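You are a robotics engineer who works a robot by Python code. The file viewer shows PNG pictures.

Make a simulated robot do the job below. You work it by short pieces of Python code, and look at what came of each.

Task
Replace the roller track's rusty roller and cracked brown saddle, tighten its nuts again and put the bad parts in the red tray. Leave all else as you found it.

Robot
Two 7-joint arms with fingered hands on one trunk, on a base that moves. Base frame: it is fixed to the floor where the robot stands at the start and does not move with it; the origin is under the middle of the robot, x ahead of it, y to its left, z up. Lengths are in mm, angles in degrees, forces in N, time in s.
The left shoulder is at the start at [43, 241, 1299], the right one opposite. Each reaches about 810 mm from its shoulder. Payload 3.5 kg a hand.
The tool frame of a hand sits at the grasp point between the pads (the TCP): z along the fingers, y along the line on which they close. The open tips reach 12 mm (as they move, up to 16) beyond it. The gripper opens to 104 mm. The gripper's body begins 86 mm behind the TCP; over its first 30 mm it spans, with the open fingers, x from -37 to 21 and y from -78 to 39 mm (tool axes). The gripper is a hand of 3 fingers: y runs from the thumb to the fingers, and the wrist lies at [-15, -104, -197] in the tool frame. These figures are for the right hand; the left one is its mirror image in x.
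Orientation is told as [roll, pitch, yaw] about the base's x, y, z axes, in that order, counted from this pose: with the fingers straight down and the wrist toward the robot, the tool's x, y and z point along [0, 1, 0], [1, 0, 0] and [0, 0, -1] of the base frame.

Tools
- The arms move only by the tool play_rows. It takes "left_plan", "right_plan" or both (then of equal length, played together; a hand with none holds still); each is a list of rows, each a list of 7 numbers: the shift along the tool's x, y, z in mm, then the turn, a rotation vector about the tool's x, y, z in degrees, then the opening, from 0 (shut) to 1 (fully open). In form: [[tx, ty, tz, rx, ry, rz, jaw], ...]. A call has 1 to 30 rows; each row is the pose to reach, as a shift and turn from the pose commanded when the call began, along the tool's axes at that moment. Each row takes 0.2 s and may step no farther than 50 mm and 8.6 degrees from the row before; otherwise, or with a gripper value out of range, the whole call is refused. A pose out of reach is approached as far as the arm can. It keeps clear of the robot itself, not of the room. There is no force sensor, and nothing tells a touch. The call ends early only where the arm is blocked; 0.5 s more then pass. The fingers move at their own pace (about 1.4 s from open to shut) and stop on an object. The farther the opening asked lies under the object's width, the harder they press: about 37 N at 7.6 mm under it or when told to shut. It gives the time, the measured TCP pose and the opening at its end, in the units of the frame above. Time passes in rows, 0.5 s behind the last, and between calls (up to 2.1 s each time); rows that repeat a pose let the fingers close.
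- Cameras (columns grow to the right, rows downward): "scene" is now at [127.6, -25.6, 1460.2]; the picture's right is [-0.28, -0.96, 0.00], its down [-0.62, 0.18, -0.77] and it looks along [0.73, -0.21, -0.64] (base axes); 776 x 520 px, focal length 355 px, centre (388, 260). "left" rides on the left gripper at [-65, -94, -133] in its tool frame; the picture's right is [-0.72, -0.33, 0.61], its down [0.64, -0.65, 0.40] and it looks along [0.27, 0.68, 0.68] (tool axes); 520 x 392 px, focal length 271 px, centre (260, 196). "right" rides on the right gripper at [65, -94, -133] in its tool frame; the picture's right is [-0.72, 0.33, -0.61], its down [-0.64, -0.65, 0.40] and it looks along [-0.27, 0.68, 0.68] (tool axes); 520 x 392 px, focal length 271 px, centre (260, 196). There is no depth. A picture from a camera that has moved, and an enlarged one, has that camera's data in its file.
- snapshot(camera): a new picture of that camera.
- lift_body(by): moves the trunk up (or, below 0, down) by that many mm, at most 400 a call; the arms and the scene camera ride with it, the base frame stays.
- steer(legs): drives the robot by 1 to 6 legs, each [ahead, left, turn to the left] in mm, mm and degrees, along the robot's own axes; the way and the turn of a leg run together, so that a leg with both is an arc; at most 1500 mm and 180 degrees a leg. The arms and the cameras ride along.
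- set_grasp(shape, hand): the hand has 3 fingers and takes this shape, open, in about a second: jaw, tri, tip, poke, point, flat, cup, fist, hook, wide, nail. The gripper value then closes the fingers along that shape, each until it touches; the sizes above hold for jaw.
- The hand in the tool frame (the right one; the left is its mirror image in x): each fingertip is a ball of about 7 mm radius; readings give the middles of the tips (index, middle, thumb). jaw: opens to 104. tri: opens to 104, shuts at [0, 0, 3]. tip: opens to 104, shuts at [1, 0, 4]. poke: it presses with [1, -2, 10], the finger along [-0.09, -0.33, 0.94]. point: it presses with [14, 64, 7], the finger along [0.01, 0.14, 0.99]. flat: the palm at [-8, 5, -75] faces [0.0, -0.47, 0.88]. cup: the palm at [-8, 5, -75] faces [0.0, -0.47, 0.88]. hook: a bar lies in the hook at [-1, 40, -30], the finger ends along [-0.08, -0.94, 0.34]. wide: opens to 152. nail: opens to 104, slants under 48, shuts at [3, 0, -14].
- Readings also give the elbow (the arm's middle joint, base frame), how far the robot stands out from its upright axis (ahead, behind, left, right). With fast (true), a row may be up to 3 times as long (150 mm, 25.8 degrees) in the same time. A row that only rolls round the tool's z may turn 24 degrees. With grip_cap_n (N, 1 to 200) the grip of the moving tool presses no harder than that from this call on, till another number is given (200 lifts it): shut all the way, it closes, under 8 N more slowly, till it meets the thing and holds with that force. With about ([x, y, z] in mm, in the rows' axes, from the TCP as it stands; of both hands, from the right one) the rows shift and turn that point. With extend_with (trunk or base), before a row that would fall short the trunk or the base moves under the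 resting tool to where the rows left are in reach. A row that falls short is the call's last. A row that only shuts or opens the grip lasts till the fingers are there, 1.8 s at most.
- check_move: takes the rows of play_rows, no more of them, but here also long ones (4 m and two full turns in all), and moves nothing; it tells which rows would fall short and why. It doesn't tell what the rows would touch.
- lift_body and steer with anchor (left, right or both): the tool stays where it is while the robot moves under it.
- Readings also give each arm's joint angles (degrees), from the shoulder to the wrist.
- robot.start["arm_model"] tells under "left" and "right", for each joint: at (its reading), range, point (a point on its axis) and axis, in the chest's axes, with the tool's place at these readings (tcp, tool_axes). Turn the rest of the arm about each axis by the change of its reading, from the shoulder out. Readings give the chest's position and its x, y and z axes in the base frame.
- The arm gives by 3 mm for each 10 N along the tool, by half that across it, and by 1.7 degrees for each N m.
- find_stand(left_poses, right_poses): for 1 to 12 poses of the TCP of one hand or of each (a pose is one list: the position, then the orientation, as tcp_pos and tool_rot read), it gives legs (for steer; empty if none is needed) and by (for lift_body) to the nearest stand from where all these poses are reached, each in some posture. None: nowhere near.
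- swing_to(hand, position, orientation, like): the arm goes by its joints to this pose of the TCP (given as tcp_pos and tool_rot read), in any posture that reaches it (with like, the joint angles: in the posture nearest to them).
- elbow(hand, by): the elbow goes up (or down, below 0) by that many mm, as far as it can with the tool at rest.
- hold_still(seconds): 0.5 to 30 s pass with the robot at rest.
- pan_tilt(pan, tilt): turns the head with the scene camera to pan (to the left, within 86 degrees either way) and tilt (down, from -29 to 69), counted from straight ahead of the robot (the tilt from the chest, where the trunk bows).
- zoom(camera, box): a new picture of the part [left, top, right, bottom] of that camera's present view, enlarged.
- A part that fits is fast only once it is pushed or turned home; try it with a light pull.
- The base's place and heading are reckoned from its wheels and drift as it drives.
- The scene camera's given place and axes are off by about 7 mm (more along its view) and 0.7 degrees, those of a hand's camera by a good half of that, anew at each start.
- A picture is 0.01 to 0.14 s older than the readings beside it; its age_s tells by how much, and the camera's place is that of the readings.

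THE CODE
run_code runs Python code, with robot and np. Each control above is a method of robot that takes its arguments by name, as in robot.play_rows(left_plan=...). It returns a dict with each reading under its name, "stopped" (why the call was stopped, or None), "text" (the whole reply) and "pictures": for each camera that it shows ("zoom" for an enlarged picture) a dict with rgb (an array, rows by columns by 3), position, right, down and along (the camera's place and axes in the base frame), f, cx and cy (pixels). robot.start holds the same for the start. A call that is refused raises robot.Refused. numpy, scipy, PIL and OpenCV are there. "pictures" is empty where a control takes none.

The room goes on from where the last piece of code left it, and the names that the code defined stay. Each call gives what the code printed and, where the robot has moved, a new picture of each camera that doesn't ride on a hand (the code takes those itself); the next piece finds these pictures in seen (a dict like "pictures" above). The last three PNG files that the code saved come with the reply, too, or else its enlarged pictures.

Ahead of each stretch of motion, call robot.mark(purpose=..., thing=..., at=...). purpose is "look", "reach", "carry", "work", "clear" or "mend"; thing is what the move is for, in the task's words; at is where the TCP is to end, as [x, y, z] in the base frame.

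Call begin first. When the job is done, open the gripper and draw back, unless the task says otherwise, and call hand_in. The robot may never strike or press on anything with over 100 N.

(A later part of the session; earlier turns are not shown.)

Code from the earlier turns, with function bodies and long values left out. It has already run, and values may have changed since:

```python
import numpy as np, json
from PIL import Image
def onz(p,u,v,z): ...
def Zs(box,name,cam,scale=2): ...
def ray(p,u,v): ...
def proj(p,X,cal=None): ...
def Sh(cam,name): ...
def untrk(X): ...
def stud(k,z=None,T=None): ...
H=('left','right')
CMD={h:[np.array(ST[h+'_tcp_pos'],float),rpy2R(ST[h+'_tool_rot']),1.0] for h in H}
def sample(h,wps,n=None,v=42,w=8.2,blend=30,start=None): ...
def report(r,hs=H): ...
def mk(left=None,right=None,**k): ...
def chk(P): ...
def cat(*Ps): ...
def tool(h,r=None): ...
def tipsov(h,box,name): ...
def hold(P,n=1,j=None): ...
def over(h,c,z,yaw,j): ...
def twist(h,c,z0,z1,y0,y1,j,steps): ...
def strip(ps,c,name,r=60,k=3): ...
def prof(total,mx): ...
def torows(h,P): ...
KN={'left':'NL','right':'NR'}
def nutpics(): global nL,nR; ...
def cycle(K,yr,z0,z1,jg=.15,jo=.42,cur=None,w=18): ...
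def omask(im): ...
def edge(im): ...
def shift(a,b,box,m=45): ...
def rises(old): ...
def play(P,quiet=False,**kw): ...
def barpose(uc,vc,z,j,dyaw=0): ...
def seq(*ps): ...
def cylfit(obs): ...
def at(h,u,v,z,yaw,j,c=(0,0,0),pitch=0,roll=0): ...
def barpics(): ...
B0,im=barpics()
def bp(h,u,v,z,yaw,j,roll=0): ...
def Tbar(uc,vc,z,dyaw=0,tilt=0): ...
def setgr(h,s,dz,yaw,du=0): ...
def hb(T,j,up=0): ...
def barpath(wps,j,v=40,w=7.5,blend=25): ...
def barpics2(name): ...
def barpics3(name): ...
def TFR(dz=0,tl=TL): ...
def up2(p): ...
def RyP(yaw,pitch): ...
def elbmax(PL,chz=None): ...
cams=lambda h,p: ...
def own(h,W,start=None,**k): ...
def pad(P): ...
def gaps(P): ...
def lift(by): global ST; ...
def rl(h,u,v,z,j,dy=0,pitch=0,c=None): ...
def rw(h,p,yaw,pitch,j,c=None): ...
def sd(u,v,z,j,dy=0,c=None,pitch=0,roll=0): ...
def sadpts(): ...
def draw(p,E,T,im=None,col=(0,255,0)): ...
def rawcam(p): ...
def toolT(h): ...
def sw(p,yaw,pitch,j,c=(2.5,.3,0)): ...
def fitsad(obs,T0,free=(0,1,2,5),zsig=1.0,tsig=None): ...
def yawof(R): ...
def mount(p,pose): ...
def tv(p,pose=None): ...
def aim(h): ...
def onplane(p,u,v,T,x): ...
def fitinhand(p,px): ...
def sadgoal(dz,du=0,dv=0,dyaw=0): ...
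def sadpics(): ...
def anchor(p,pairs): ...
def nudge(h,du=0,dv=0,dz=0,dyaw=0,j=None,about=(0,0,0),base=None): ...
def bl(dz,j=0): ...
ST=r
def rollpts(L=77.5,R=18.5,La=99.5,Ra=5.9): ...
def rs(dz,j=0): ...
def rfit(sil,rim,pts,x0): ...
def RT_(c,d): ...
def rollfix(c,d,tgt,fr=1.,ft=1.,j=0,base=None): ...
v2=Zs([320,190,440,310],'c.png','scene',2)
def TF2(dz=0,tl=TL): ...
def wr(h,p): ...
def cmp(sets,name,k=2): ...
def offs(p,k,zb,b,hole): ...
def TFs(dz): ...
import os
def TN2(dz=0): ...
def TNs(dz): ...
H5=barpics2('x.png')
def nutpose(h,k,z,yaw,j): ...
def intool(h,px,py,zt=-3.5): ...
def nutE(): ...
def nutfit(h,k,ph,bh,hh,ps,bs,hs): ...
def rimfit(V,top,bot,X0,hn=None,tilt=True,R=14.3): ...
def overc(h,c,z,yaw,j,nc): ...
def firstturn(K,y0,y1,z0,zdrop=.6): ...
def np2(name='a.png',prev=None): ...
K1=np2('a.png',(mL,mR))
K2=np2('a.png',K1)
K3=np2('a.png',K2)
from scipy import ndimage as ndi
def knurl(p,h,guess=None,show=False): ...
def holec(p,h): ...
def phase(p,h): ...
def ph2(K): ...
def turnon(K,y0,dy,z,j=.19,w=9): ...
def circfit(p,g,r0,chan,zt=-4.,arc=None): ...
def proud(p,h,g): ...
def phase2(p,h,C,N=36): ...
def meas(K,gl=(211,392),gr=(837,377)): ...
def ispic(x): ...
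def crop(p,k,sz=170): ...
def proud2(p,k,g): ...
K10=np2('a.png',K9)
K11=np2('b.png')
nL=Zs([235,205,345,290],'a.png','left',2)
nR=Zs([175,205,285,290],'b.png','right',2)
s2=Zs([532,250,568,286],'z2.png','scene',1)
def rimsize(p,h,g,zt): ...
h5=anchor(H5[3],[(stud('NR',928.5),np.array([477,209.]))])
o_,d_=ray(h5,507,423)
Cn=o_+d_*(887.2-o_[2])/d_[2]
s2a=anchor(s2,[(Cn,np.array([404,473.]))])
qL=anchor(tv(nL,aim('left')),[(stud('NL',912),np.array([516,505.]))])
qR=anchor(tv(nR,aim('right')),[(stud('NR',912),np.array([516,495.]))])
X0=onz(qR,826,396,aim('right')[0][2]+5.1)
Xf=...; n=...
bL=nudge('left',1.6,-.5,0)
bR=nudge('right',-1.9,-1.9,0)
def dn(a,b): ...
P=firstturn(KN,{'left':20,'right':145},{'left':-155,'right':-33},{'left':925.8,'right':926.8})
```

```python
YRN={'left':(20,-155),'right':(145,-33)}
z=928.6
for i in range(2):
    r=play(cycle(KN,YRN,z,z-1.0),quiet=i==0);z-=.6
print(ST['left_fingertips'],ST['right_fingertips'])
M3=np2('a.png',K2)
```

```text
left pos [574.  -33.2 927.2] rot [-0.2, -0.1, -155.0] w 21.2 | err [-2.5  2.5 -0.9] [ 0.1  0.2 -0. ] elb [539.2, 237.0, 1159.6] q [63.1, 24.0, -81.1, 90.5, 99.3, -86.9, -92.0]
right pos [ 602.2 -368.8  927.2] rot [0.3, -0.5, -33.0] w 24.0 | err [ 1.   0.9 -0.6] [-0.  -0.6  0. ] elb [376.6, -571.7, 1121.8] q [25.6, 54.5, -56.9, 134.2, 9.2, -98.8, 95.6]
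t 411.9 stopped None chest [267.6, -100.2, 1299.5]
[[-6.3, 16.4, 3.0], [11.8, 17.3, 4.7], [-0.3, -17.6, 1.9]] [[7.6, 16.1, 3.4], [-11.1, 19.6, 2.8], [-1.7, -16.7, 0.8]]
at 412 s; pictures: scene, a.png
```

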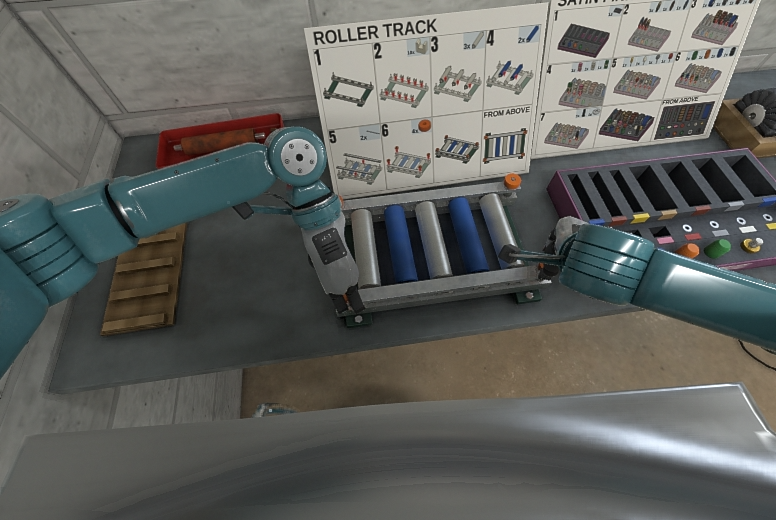

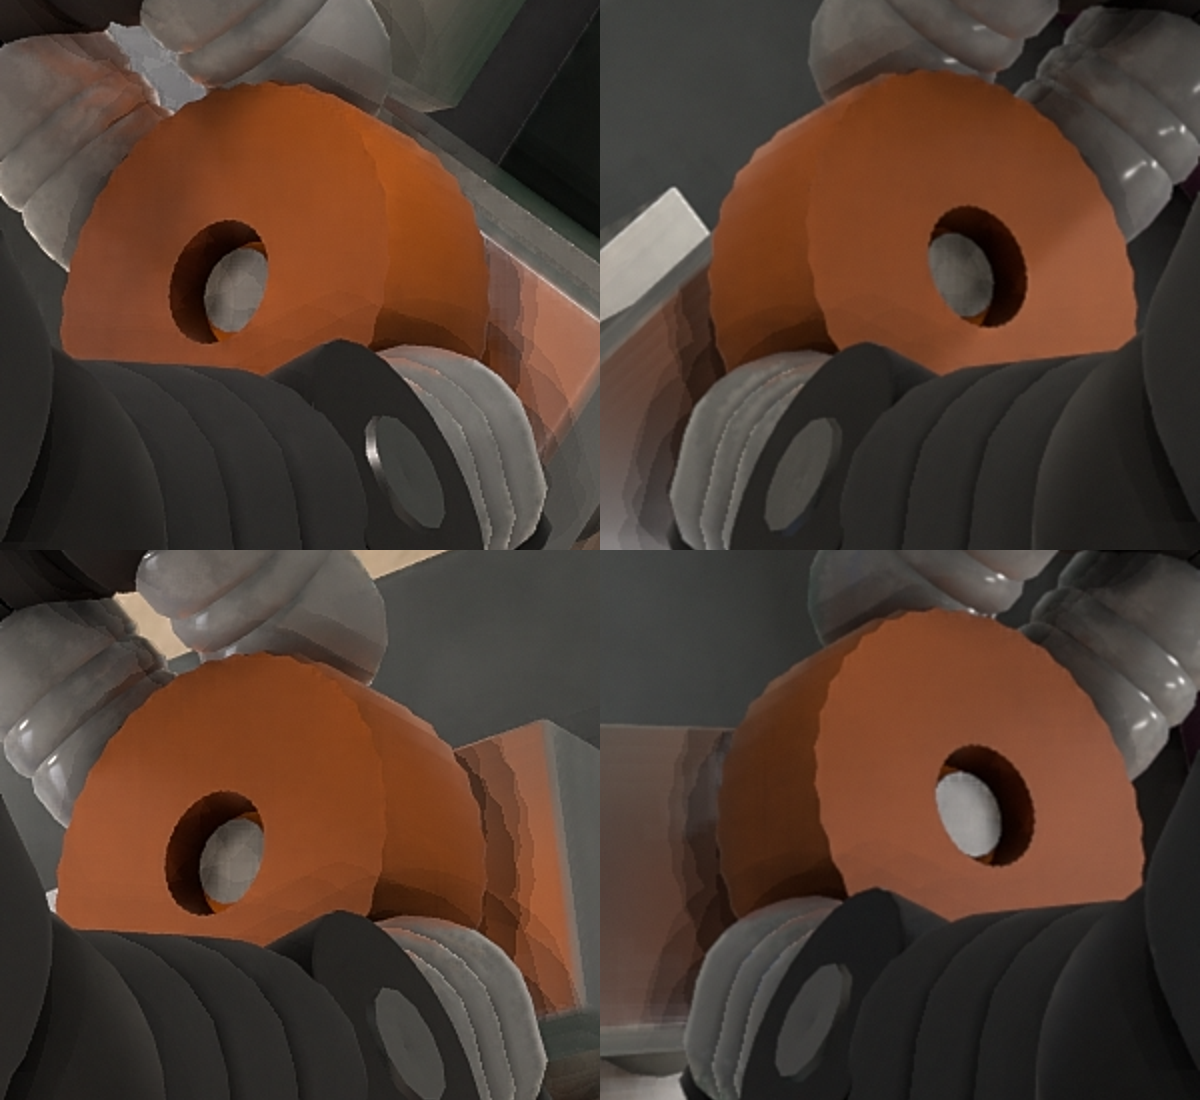

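```python
for i in range(5):
    r=play(cycle(KN,YRN,z,z-.8),quiet=i<4);z-=.6
print(z,ST['left_fingertips'],ST['right_fingertips'])
M4=np2('a.png',K3)
try: meas(M4,(215,398),(830,360))
except Exception as e: print(e)
```

```text
left pos [575.7 -34.9 924.1] rot [-0.1, -0.2, -155.0] w 22.3 | err [-0.8  0.8 -1.2] [ 0.   0.2 -0. ] elb [544.9, 235.9, 1168.5] q [66.4, 24.0, -86.0, 89.6, 102.6, -83.4, -93.4]
right pos [ 601.8 -370.5  924.6] rot [0.2, -0.3, -33.2] w 23.6 | err [ 0.6 -0.8 -0.4] [ 0.  -0.4 -0.2] elb [332.1, -539.6, 1077.9] q [8.7, 44.5, -36.5, 133.9, 1.2, -99.8, 79.9]
t 449.0 stopped None chest [267.5, -99.8, 1300.2]
924.3999999999999 [[-7.1, 17.3, 3.4], [10.7, 16.4, 4.0], [-1.3, -19.0, 2.4]] [[7.2, 17.9, 4.7], [-11.1, 17.2, 2.7], [-1.6, -17.5, 2.8]]
('left', 4.28, 2.98, 'proud', 0.997, 'phase', [36.0, 0.088, 4.7])
('right', 4.13, 3.05, 'proud', 0.801, 'phase', [35.5, 0.099, 0.7])
at 449 s; pictures: scene, a.png
```

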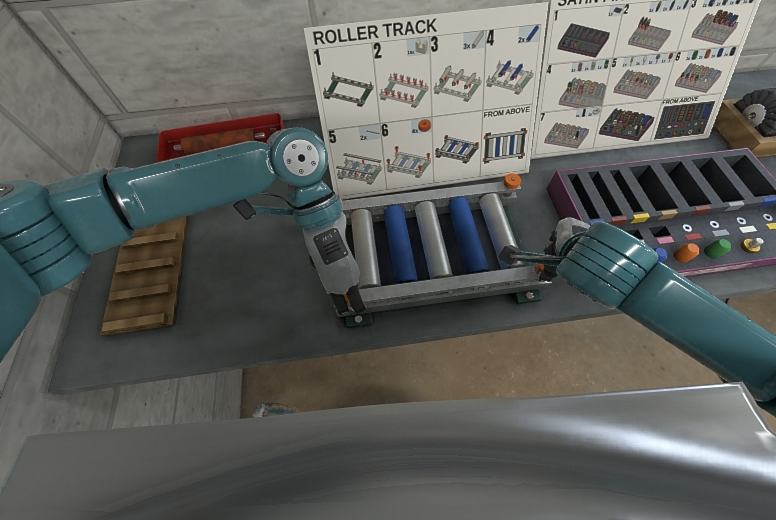

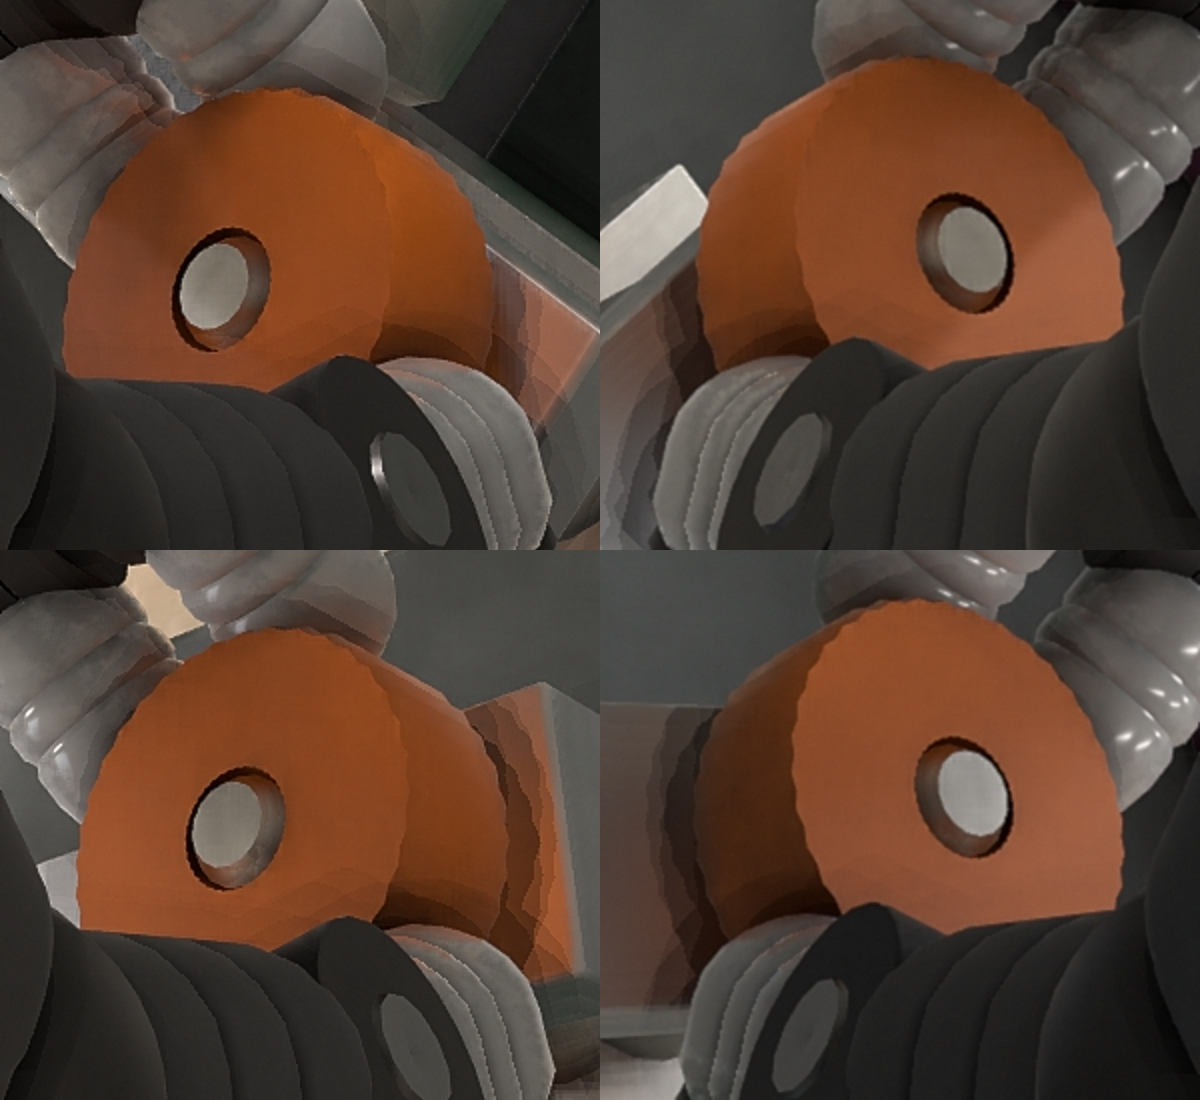

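```python
def autoc(p,h):
    im=p['rgb'].astype(float);o=ndi.gaussian_filter((im[...,0]-im[...,2])/(im.sum(-1)+30),1)
    x0=150 if h=='left' else 740;sub=(o<.22)[310:450,x0:x0+160];lab,n=ndi.label(ndi.binary_opening(sub,iterations=6))
    cs=[ndi.center_of_mass(lab==i+1) for i in range(n)];cy,cx=min(cs,key=lambda c_:np.hypot(c_[0]-70,c_[1]-80))
    return (cx+x0+(8 if h=='left' else -8),cy+310+4)
def meas2(K):
    g=[autoc(p,h) for p,h in zip(K,('left','right'))];meas(K,*g)
meas2(M4);meas2(K3);meas2(K10);meas2(K11)
```

```text
('left', 4.28, 2.98, 'proud', 0.996, 'phase', [36.0, 0.088, 4.7])
('right', 4.31, 3.05, 'proud', 0.996, 'phase', [36.0, 0.1, 1.4])
('left', 4.28, 2.98, 'proud', 0.759, 'phase', [36.0, 0.108, -3.6])
('right', 4.28, 3.03, 'proud', 0.853, 'phase', [36.5, 0.084, -3.4])
('left', 4.33, 3.0, 'proud', 1.26, 'phase', [36.0, 0.09, 0.5])
('right', 4.33, 3.08, 'proud', 1.259, 'phase', [37.0, 0.07, -1.7])
('left', 4.31, 3.0, 'proud', 1.136, 'phase', [36.0, 0.104, -0.7])
('right', 4.33, 3.08, 'proud', 1.181, 'phase', [36.0, 0.117, -2.0])
at 449 s; pictures: none, as the robot has not moved
```

```python
YT3={'left':(-5,-125),'right':(117,-3)}
P=cycle(KN,YT3,924.0,923.6,jg=.19,cur={'left':-155,'right':-33},w=12)
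ig=[i for i,p in enumerate(P['left']) if p[2]==.19][0]
r=play({h:P[h][:ig] for h in H},quiet=True,grip_cap_n=200)
M5=np2('a.png');meas2(M5)
r=play({h:P[h][ig:] for h in H})
print(ST['left_fingertips'],ST['right_fingertips'])
M6=np2('a.png',M5);meas2(M6)
```

```text
('left', 4.3, 2.98, 'proud', 0.987, 'phase', [36.0, 0.103, 4.9])
('right', 4.33, 3.04, 'proud', 1.038, 'phase', [36.0, 0.089, 2.8])
left pos [574.7 -34.9 922.6] rot [0.0, 0.1, -124.6] w 22.8 | err [-0.2  1.3 -2.1] [ 0.1 -0.1  0.4] elb [516.6, 285.4, 1169.7] q [63.8, 34.2, -85.4, 101.4, 96.9, -64.8, -66.4]
right pos [ 600.3 -369.5  924. ] rot [0.1, -0.3, -3.1] w 21.4 | err [ 0.8  0.3 -0.4] [ 0.1 -0.3 -0.1] elb [324.8, -602.9, 1151.4] q [10.3, 63.4, -41.3, 135.1, 14.3, -70.7, 67.0]
t 456.4 stopped None chest [267.4, -101.4, 1299.8]
[[-5.8, 18.2, 3.7], [11.7, 16.5, 2.3], [-6.6, -17.0, 1.8]] [[7.5, 18.1, 4.0], [-11.0, 17.5, 3.7], [-2.7, -18.2, 3.4]]
('left', 4.31, 3.0, 'proud', 1.27, 'phase', [36.5, 0.088, 4.4])
('right', 4.31, 3.05, 'proud', 1.27, 'phase', [36.0, 0.093, -2.7])
at 456 s; pictures: scene, a.png
```

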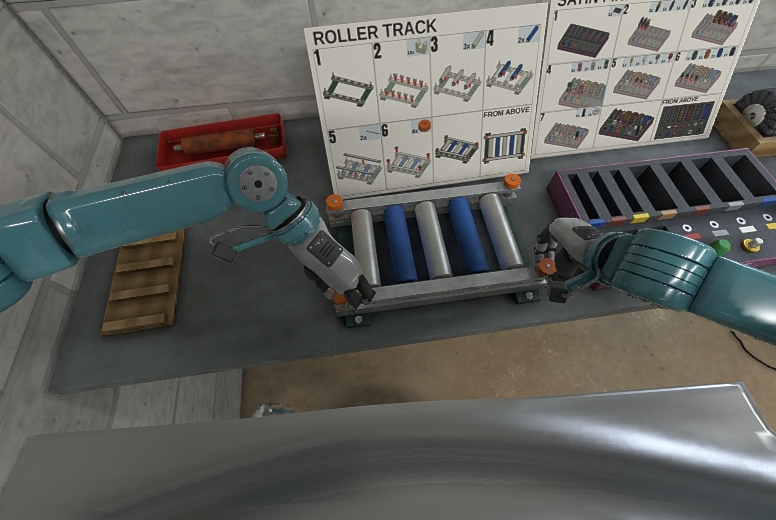

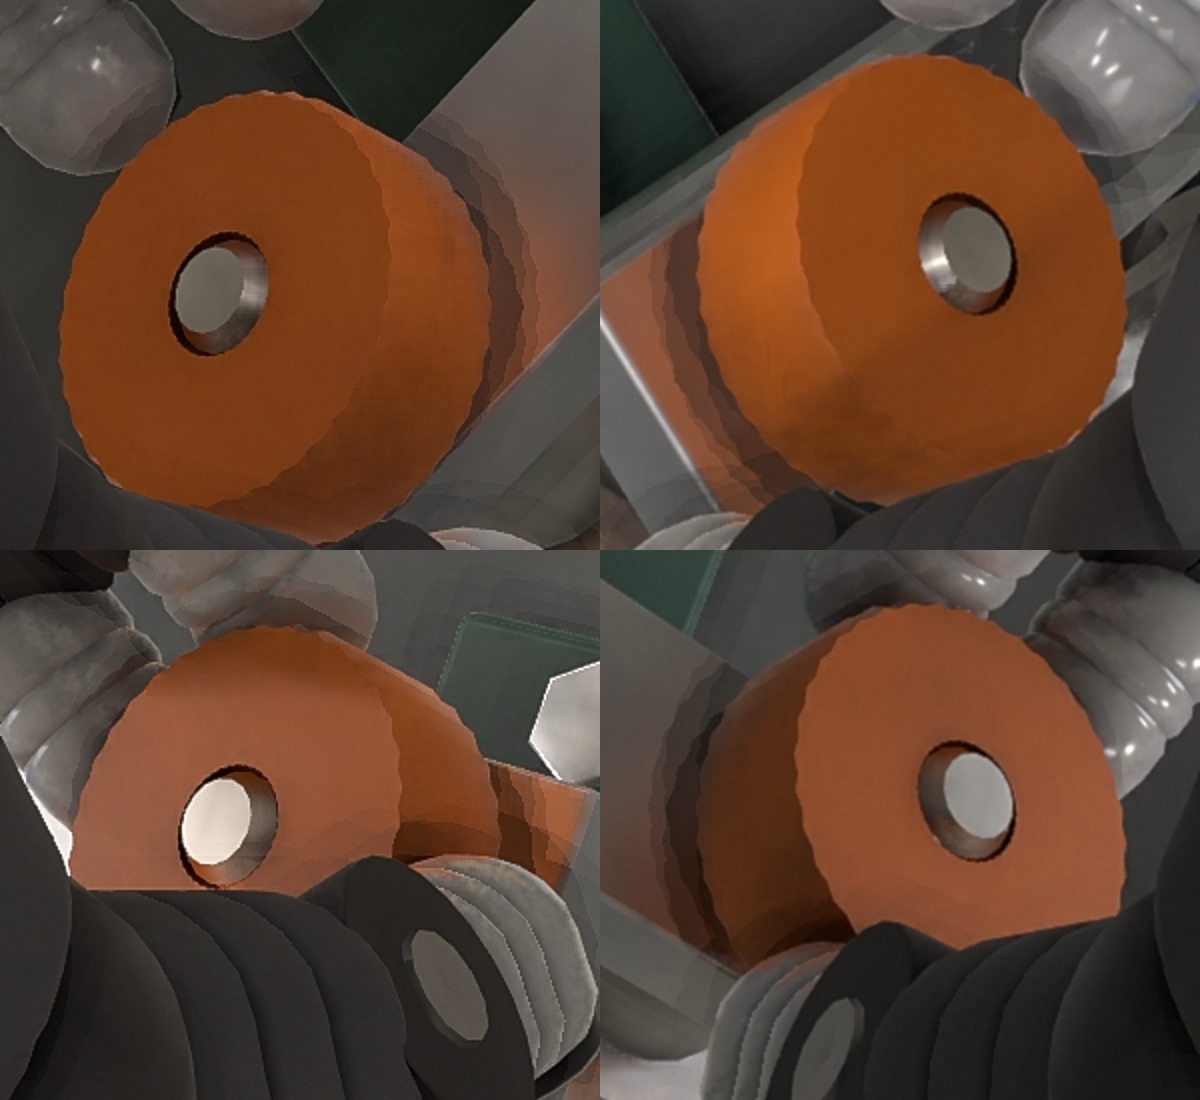

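```python
r=play({'left':twist('left',stud('NL'),923.6,923.6,-125,-131,.19,[1,1]),'right':twist('right',stud('NR'),923.6,923.6,-3,-17,.19,[1,1])})
print(ST['left_fingertips'],ST['right_fingertips'])
M7=np2('a.png',M6);meas2(M7)
sc0=Zs([530,252,566,282],'b.png','scene',1)
```

```text
left pos [573.5 -32.6 922.7] rot [-0.4, -0.2, -130.9] w 24.1 | err [-1.7  3.4 -2. ] [0.1 0.4 0.1] elb [525.0, 279.9, 1168.5] q [64.1, 32.5, -85.3, 98.9, 99.4, -68.9, -72.8]
right pos [ 601.9 -367.   924.1] rot [0.1, -0.4, -17.2] w 22.0 | err [ 1.6  2.6 -0.3] [-0.  -0.4 -0.2] elb [332.3, -575.2, 1113.4] q [10.7, 55.2, -40.9, 135.2, 8.2, -85.3, 75.3]
t 457.3 stopped None chest [267.3, -101.8, 1300.6]
[[-5.6, 14.9, 2.6], [11.5, 19.3, 2.6], [-3.1, -16.2, 2.0]] [[6.6, 15.5, 3.2], [-10.8, 19.1, 3.8], [3.2, -16.3, 1.8]]
('left', 3.94, 3.02, 'proud', 1.674, 'phase', [36.5, 0.095, -3.8])
('right', 3.94, 3.27, 'proud', 0.839, 'phase', [26.0, 0.03, 2.0])
at 457 s; pictures: scene, a.png, b.png
```

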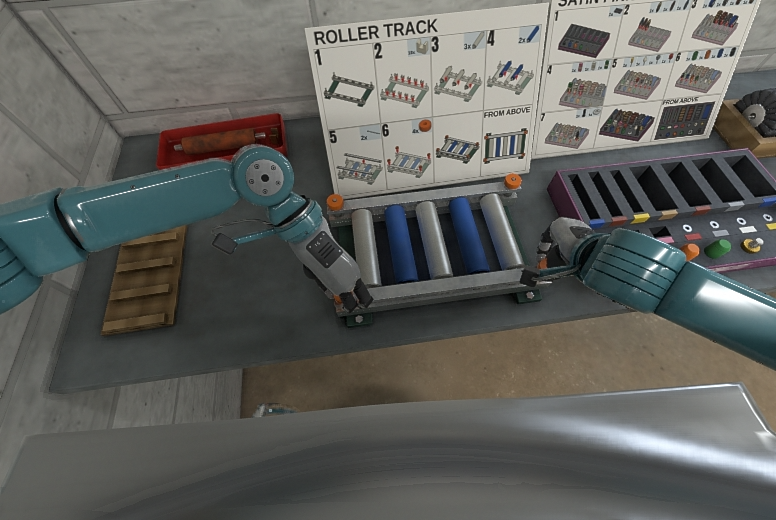

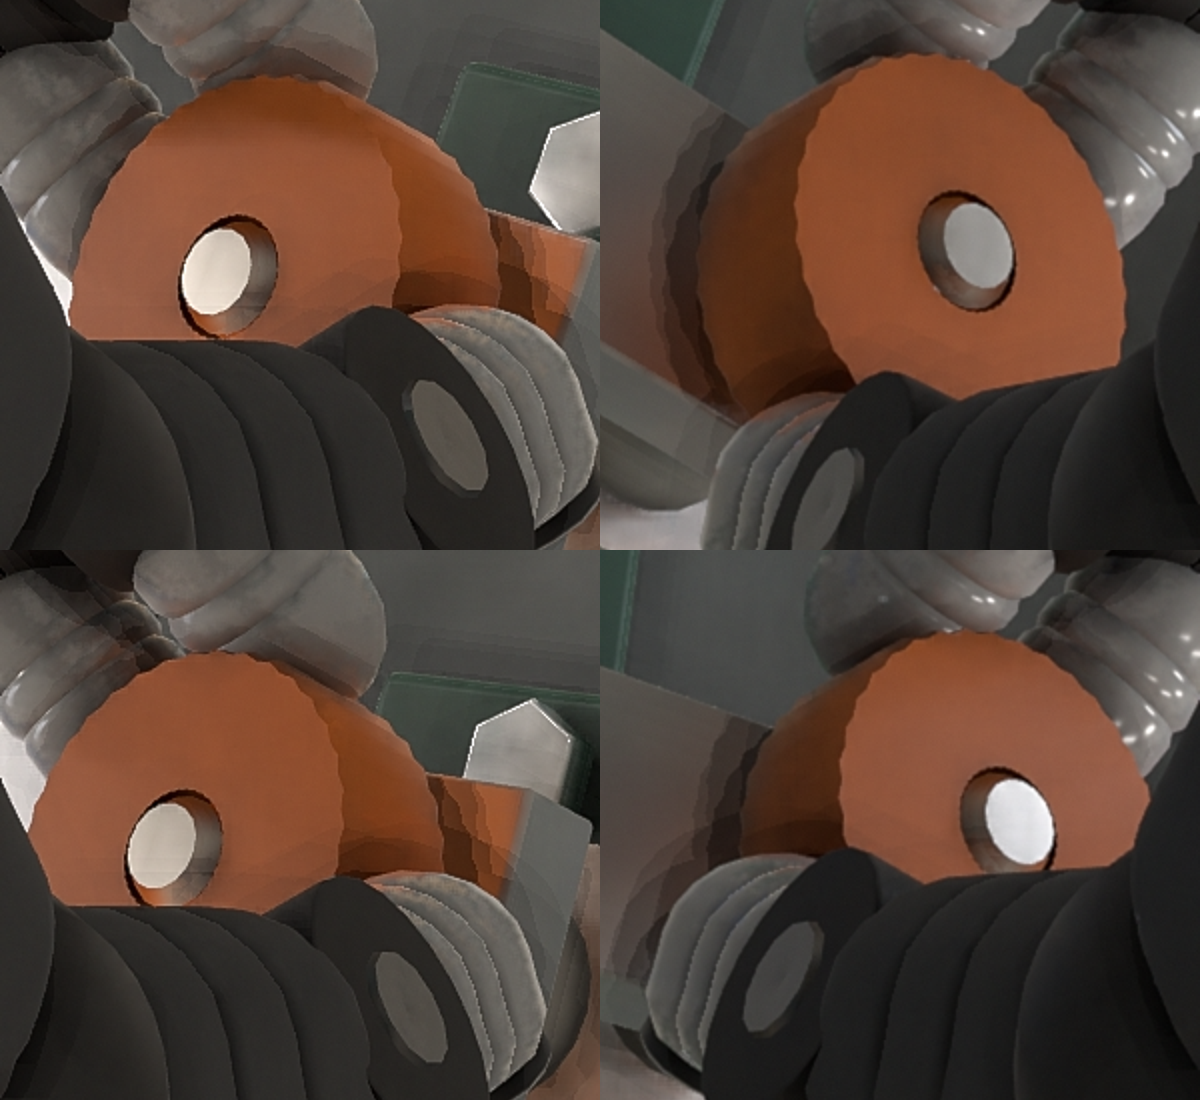

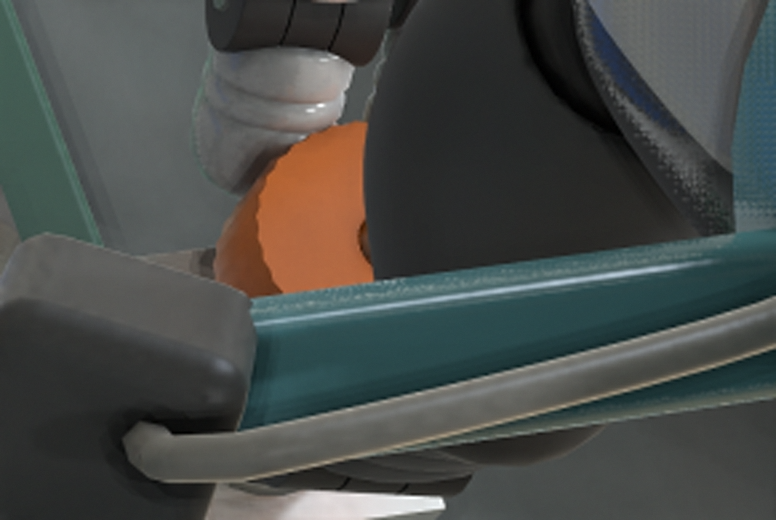

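```python
meas(M7,(174,401),(848,377))
M8=np2('a.png',M7)
v3=Zs([320,190,440,310],'b.png','scene',1)
print(ST['text'])
a=np.array(Image.fromarray(v2['rgb']).resize((776,520)));Image.fromarray(np.hstack([a,v3['rgb']])).save('b.png')
```

```text
('left', 4.35, 3.02, 'proud', 1.259, 'phase', [36.5, 0.102, -1.7])
('right', 4.35, 3.07, 'proud', 1.246, 'phase', [35.0, 0.077, 3.2])
clock: 457.3
left_tcp_pos: [573.5, -32.6, 922.7]
left_tool_rot: [-0.4, -0.2, -130.9]
left_width: 24.1
left_shape: jaw
left_fingertips: [[-5.6, 14.9, 2.6], [11.5, 19.3, 2.6], [-3.1, -16.2, 2.0]]
left_joint angles: [64.1, 32.5, -85.3, 98.9, 99.4, -68.9, -72.8]
left_elbow: [525.0, 279.9, 1168.5]
right_tcp_pos: [601.9, -367.0, 924.1]
right_tool_rot: [0.1, -0.4, -17.2]
right_width: 22.0
right_shape: jaw
right_fingertips: [[6.6, 15.5, 3.2], [-10.8, 19.1, 3.8], [3.2, -16.3, 1.8]]
right_joint angles: [10.7, 55.2, -40.9, 135.2, 8.2, -85.3, 75.3]
right_elbow: [332.3, -575.2, 1113.4]
left joints allow a turn about the tool's z of: [140.0, -150.0]
right joints allow a turn about the tool's z of: [30.0, -260.0]
trunk travel left (down, up): [-394.0, 360.0]
robot x, y, heading: [244.7, -98.3, 0.1]
stands out: [469.0, 240.0, 442.0, 549.0]
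chest position: [267.3, -101.8, 1300.6]
chest axes: [[0.9979, 0.0009, -0.064], [-0.0009, 1.0, -0.0008], [0.064, 0.0009, 0.9979]]
head pan, tilt: [-4.1, 62.0]
at 457 s; pictures: a.png, b.png
```

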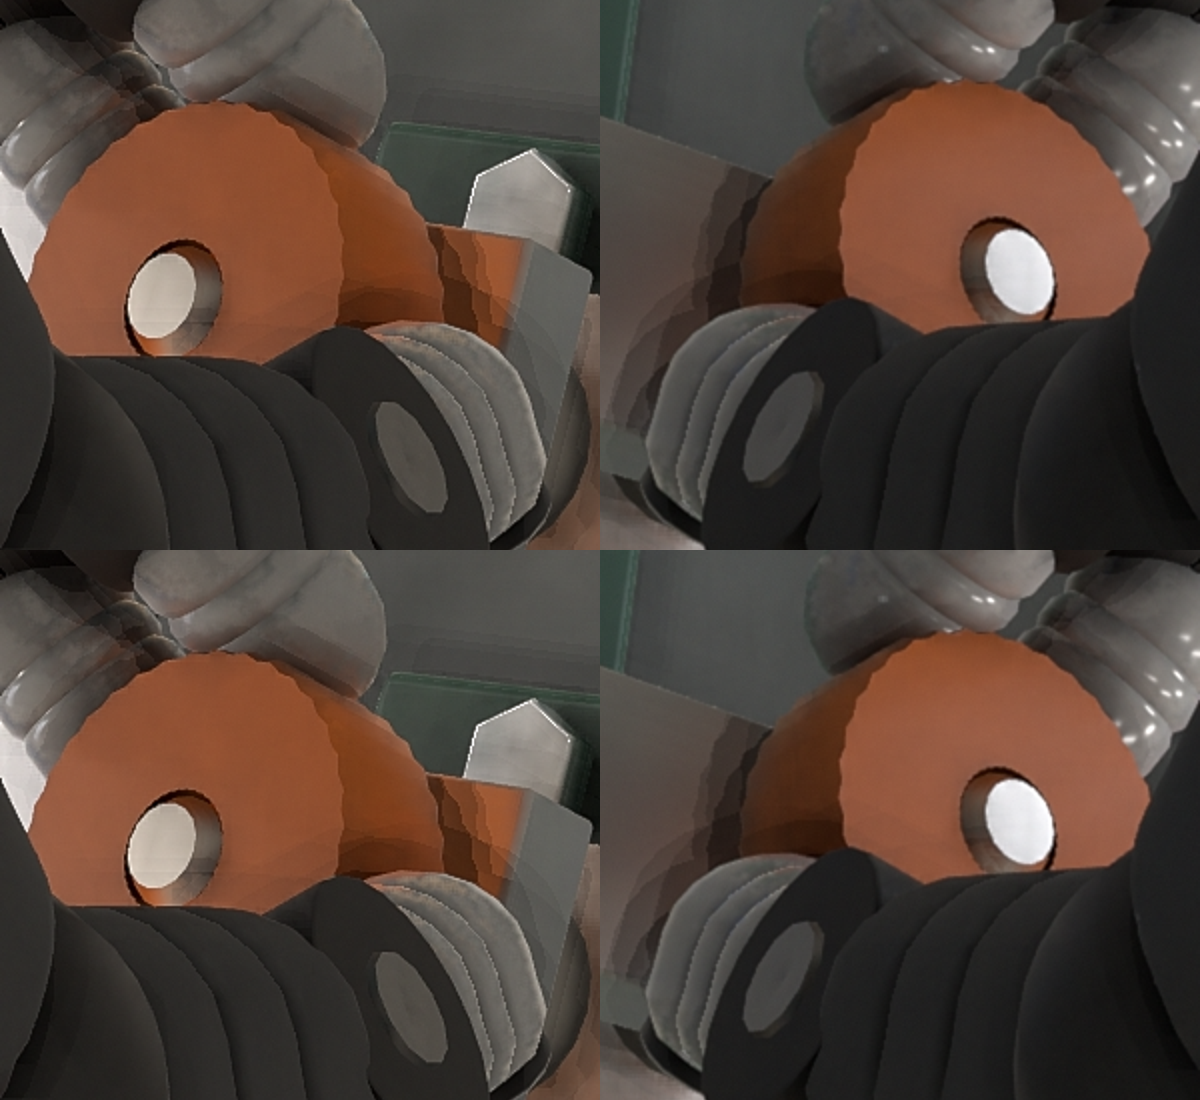

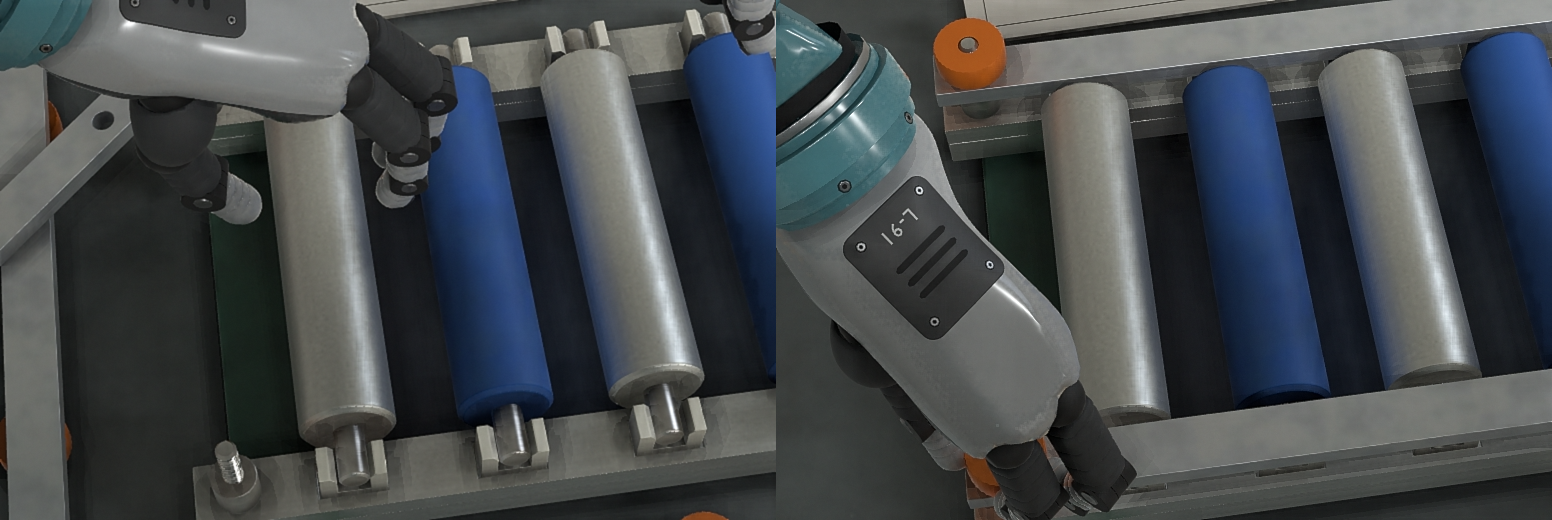

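```python
robot.mark(purpose='clear',thing='near nuts',at=[float(x) for x in CMD['left'][0]+[0,0,60]])
r=play(seq({h:[CMD[h][0],CMD[h][1],.45] for h in H}))
M9=np2('a.png',M7);meas2(M9)
sc1=Zs([495,165,531,195],'z1.png','scene',1);sc2=Zs([317,188,353,218],'z2.png','scene',1)
Image.fromarray(np.vstack([np.hstack([sc2['rgb'],sc1['rgb']]),np.hstack([B0[2]['rgb'],B0[3]['rgb']])])).save('b.png');os.remove('z1.png');os.remove('z2.png')
```

```text
left pos [575.9 -36.1 924.9] rot [-0.1, -0.1, -131.2] w 47.0 | err [ 0.7 -0.1  0.2] [-0.   0.1 -0.2] elb [526.8, 278.0, 1167.5] q [64.3, 31.9, -85.2, 98.4, 99.4, -69.0, -73.1]
right pos [ 601.7 -368.7  923.6] rot [-0.1, -0.3, -17.5] w 46.7 | err [ 1.4  0.9 -0.8] [-0.2 -0.3 -0.5] elb [331.5, -580.9, 1115.9] q [10.6, 55.3, -40.9, 135.3, 8.2, -85.5, 75.3]
t 458.7 stopped None chest [267.9, -100.1, 1300.2]
('left', 4.3, 3.0, 'proud', 1.14, 'phase', [36.0, 0.105, -2.6])
('right', 4.34, 3.07, 'proud', 1.168, 'phase', [36.0, 0.095, 2.8])
at 459 s; pictures: scene, a.png, b.png
```

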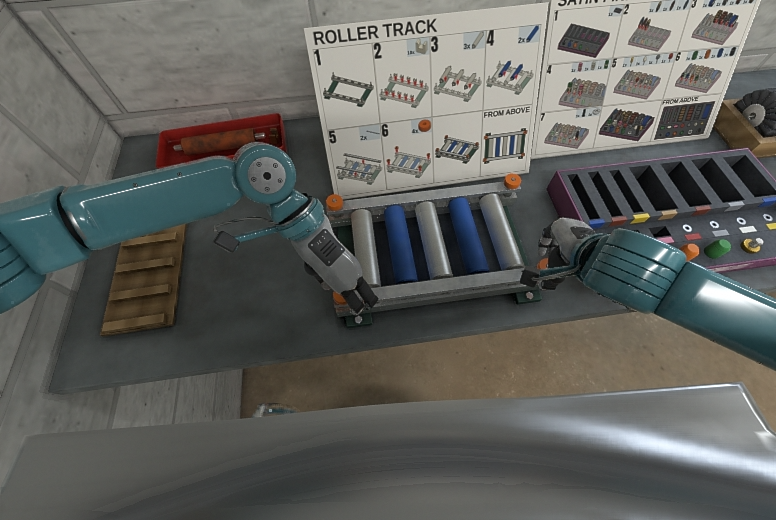

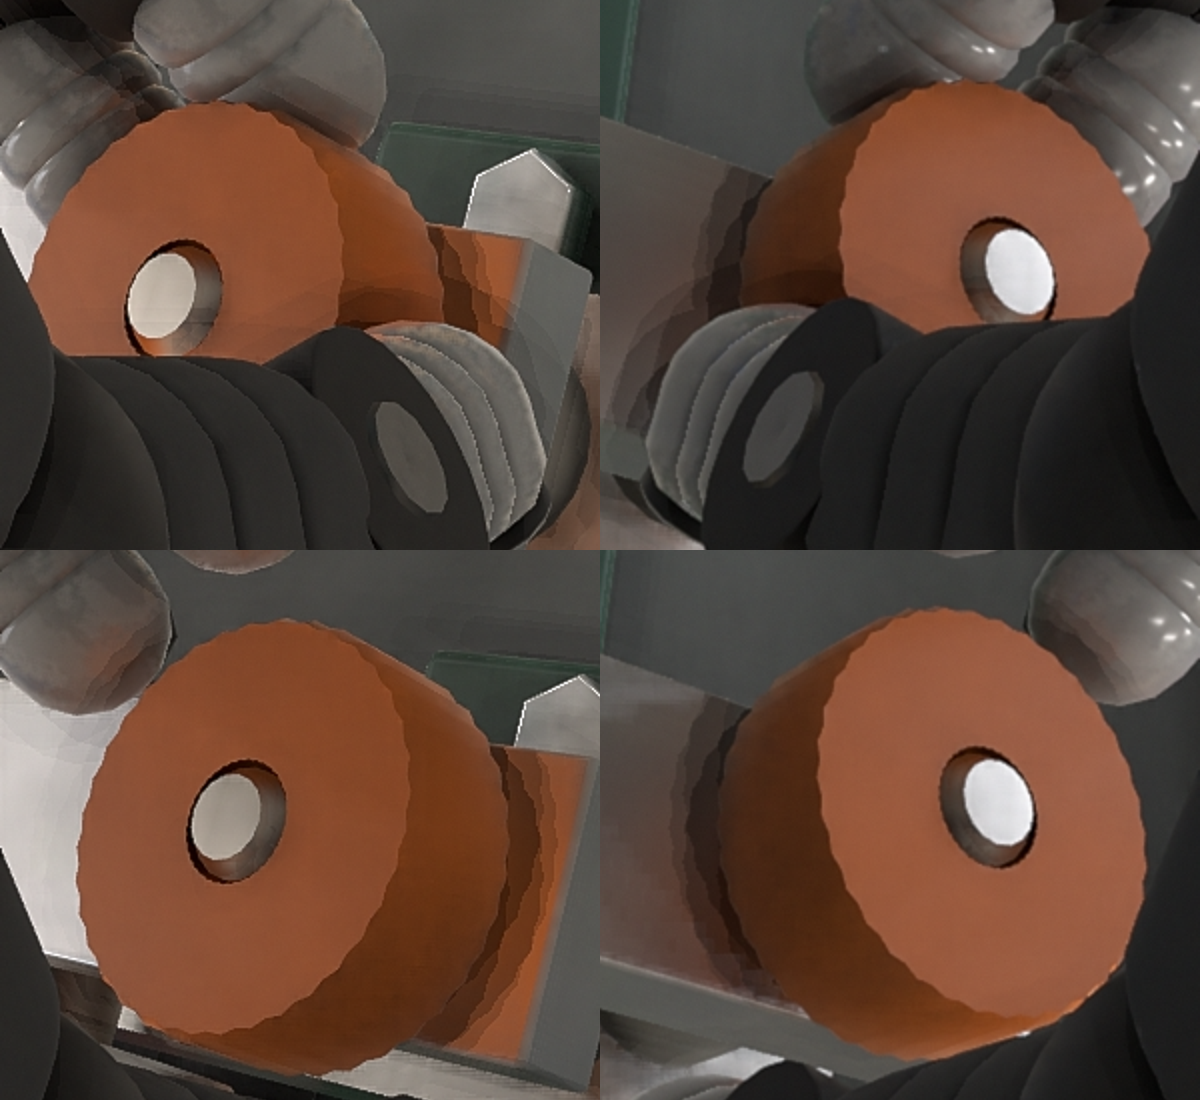

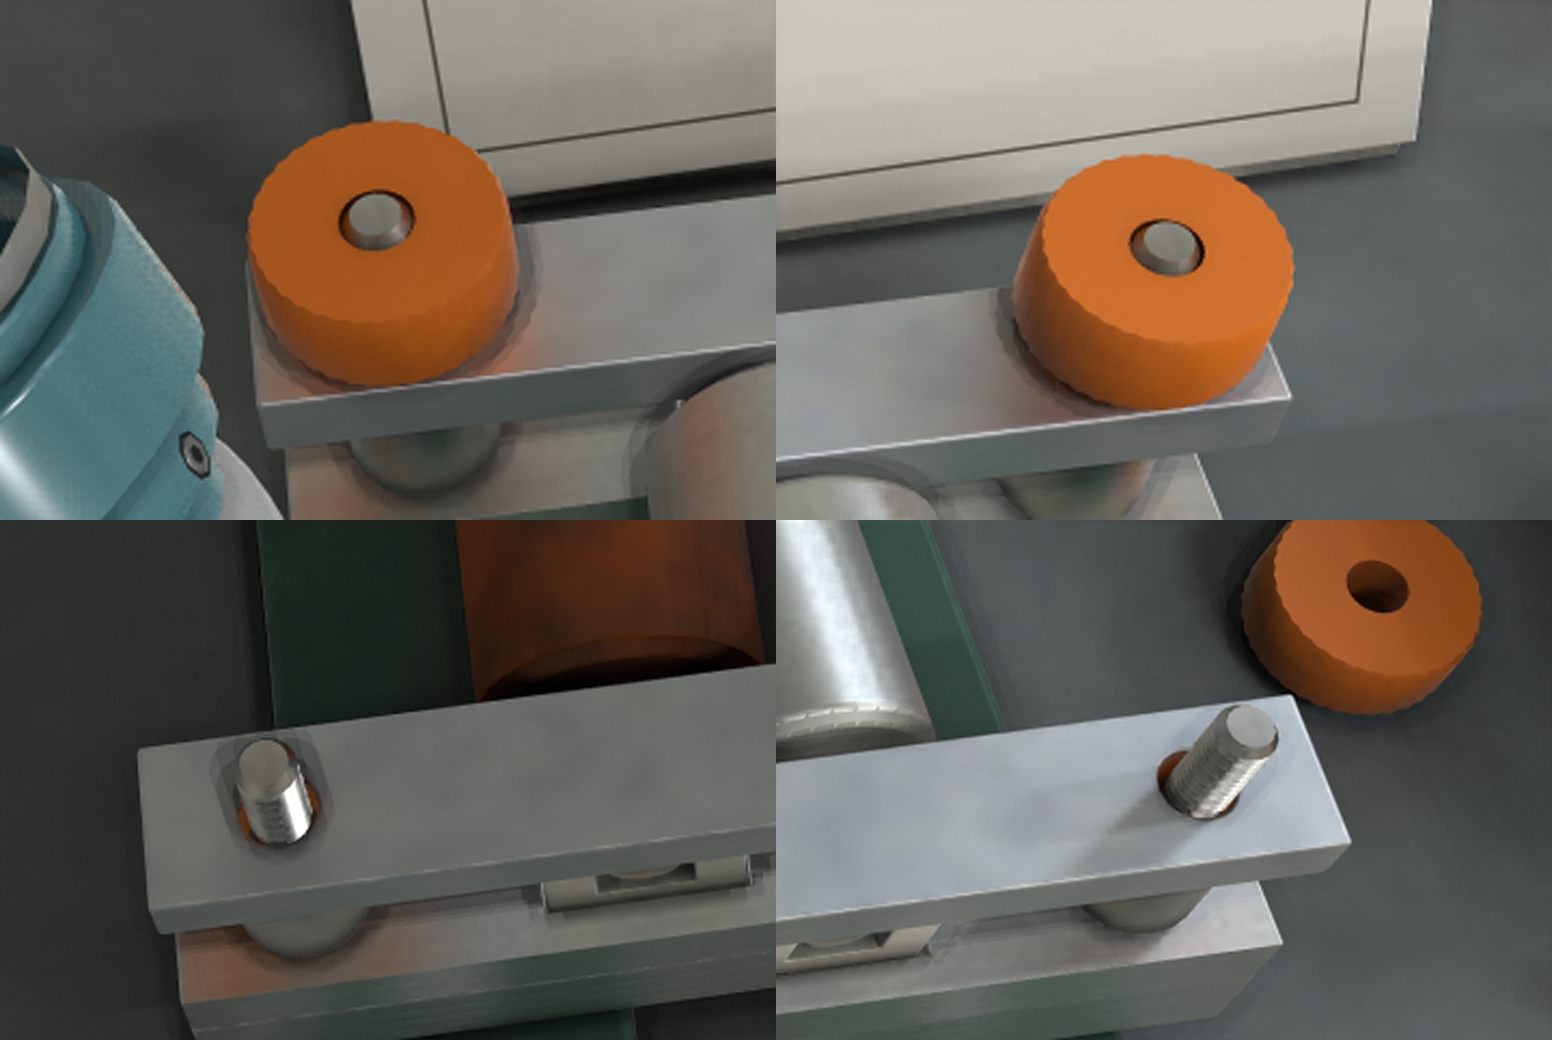

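```python
Lw=[nudge('left',dz=40,j=.45),at('left',-150,235,1030,-95,.6)]
Rw=[nudge('right',dz=40,j=.45),at('right',-150,-250,1030,15,.6)]
P=mk(Lw,Rw,v=36,blend=20);print(elbmax(P['left']));chk(P)
robot.mark(purpose='clear',thing='roller track',at=[float(x) for x in P['left'][-1][0]])
r=play(P)
f1=Zs([310,160,570,335],'a.png','scene',2);f2=Zs([140,100,300,207],'b.png','scene',2);f3=Sh('left','c.png')
```

```text
[279, 297, 322, 344, 365, 383, 391]
7 rows: right hand would fall short: row 3, 4, 5, 6, 7 (row 3: joint 4 at its end (1 is at the shoulder); short by 5.0 mm and 1.0 degrees; another posture of the arm reaches the last pose; with extend_with the robot looks for a place from which the rows are in reach)
left fingertips at the last pose, as now bent (base frame): [[506.0, -6.0, 1026.0], [523.0, -6.0, 1026.0], [518.0, 57.0, 1028.0]]
right fingertips at the last pose, as now bent (base frame): [[578.0, -444.0, 1026.0], [582.0, -462.0, 1026.0], [519.0, -465.0, 1027.0]]
left pos [545.2  -5.3 997.6] rot [-0.1, 0.3, -112.7] w 53.4 | err [ 30.4 -29.6 -33.5] [  0.3   0.  -17.7] elb [493.8, 344.1, 1208.8] q [68.5, 47.5, -82.1, 121.7, 95.6, -62.1, -46.0]
right pos [ 588.5 -393.1  981.3] rot [-0.1, 0.1, -7.9] w 53.1 | err [ 39.   66.2 -49.5] [ -0.1   0.1 -22.9] elb [319.7, -624.6, 1192.7] q [8.5, 71.6, -31.5, 143.7, 23.4, -77.0, 71.6]
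t 460.0 stopped None chest [267.9, -100.3, 1300.6]
['right hand out of reach, approached as far as the arm can: row 4 (row 4: joint 4 at its end (1 is at the shoulder); short by 27.0 mm and 7.0 degrees)']
left pos [545.2  -5.3 997.6] rot [-0.1, 0.3, -112.7] w 53.4 | err [ 30.4 -29.6 -33.5] [  0.3   0.  -17.7] elb [493.8, 344.1, 1208.8] q [68.5, 47.5, -82.1, 121.7, 95.6, -62.1, -46.0]
right pos [ 588.5 -393.1  981.3] rot [-0.1, 0.1, -7.9] w 53.1 | err [ 39.   66.2 -49.5] [ -0.1   0.1 -22.9] elb [319.7, -624.6, 1192.7] q [8.5, 71.6, -31.5, 143.7, 23.4, -77.0, 71.6]
t 460.0 stopped None chest [267.9, -100.3, 1300.6]
Traceback (most recent call last):
  File "code156", line 5, in <module>
    r=play(P)
  File "code39", line 9, in play
    print([l for l in r['text'].split('\n') if 'reach' in l or 'short' in l]);report(r);raise RuntimeError('short')
                                                                                        ^^^^^^^^^^^^^^^^^^^^^^^^^^^
RuntimeError: short
at 460 s; pictures: scene
```

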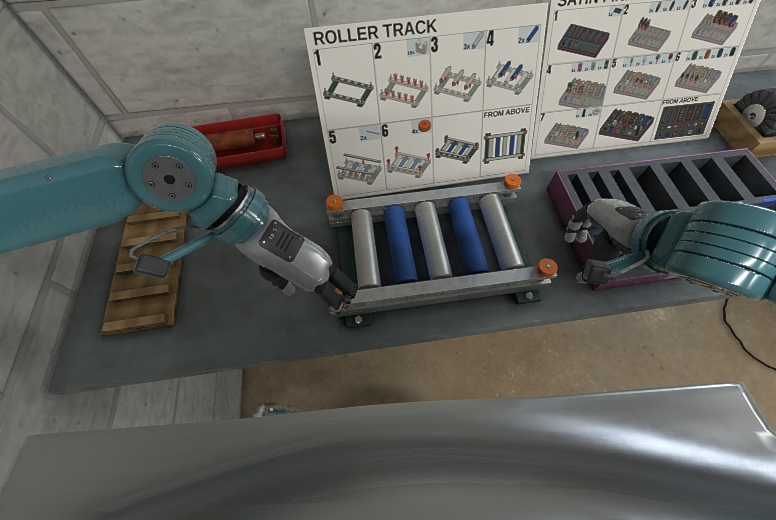

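```python
g1=Zs([140,100,300,207],'b.png','scene',2)
robot.mark(purpose='clear',thing='roller track',at=[545.,-5.,1098.])
r=robot.lift_body(by=100);print(r['stopped'],r['left_tcp_pos'],r['right_tcp_pos'],r['left_elbow'],r['left_width'],r['right_width'])
f1=Zs([315,185,560,350],'a.png','scene',2);f3=Sh('right','c.png')
```

```text
None [544.8, -5.7, 1097.7] [589.7, -394.1, 1080.9] [464.9, 327.2, 1257.0] 53.5 53.1
at 462 s; pictures: scene, b.png, a.png, c.png
```

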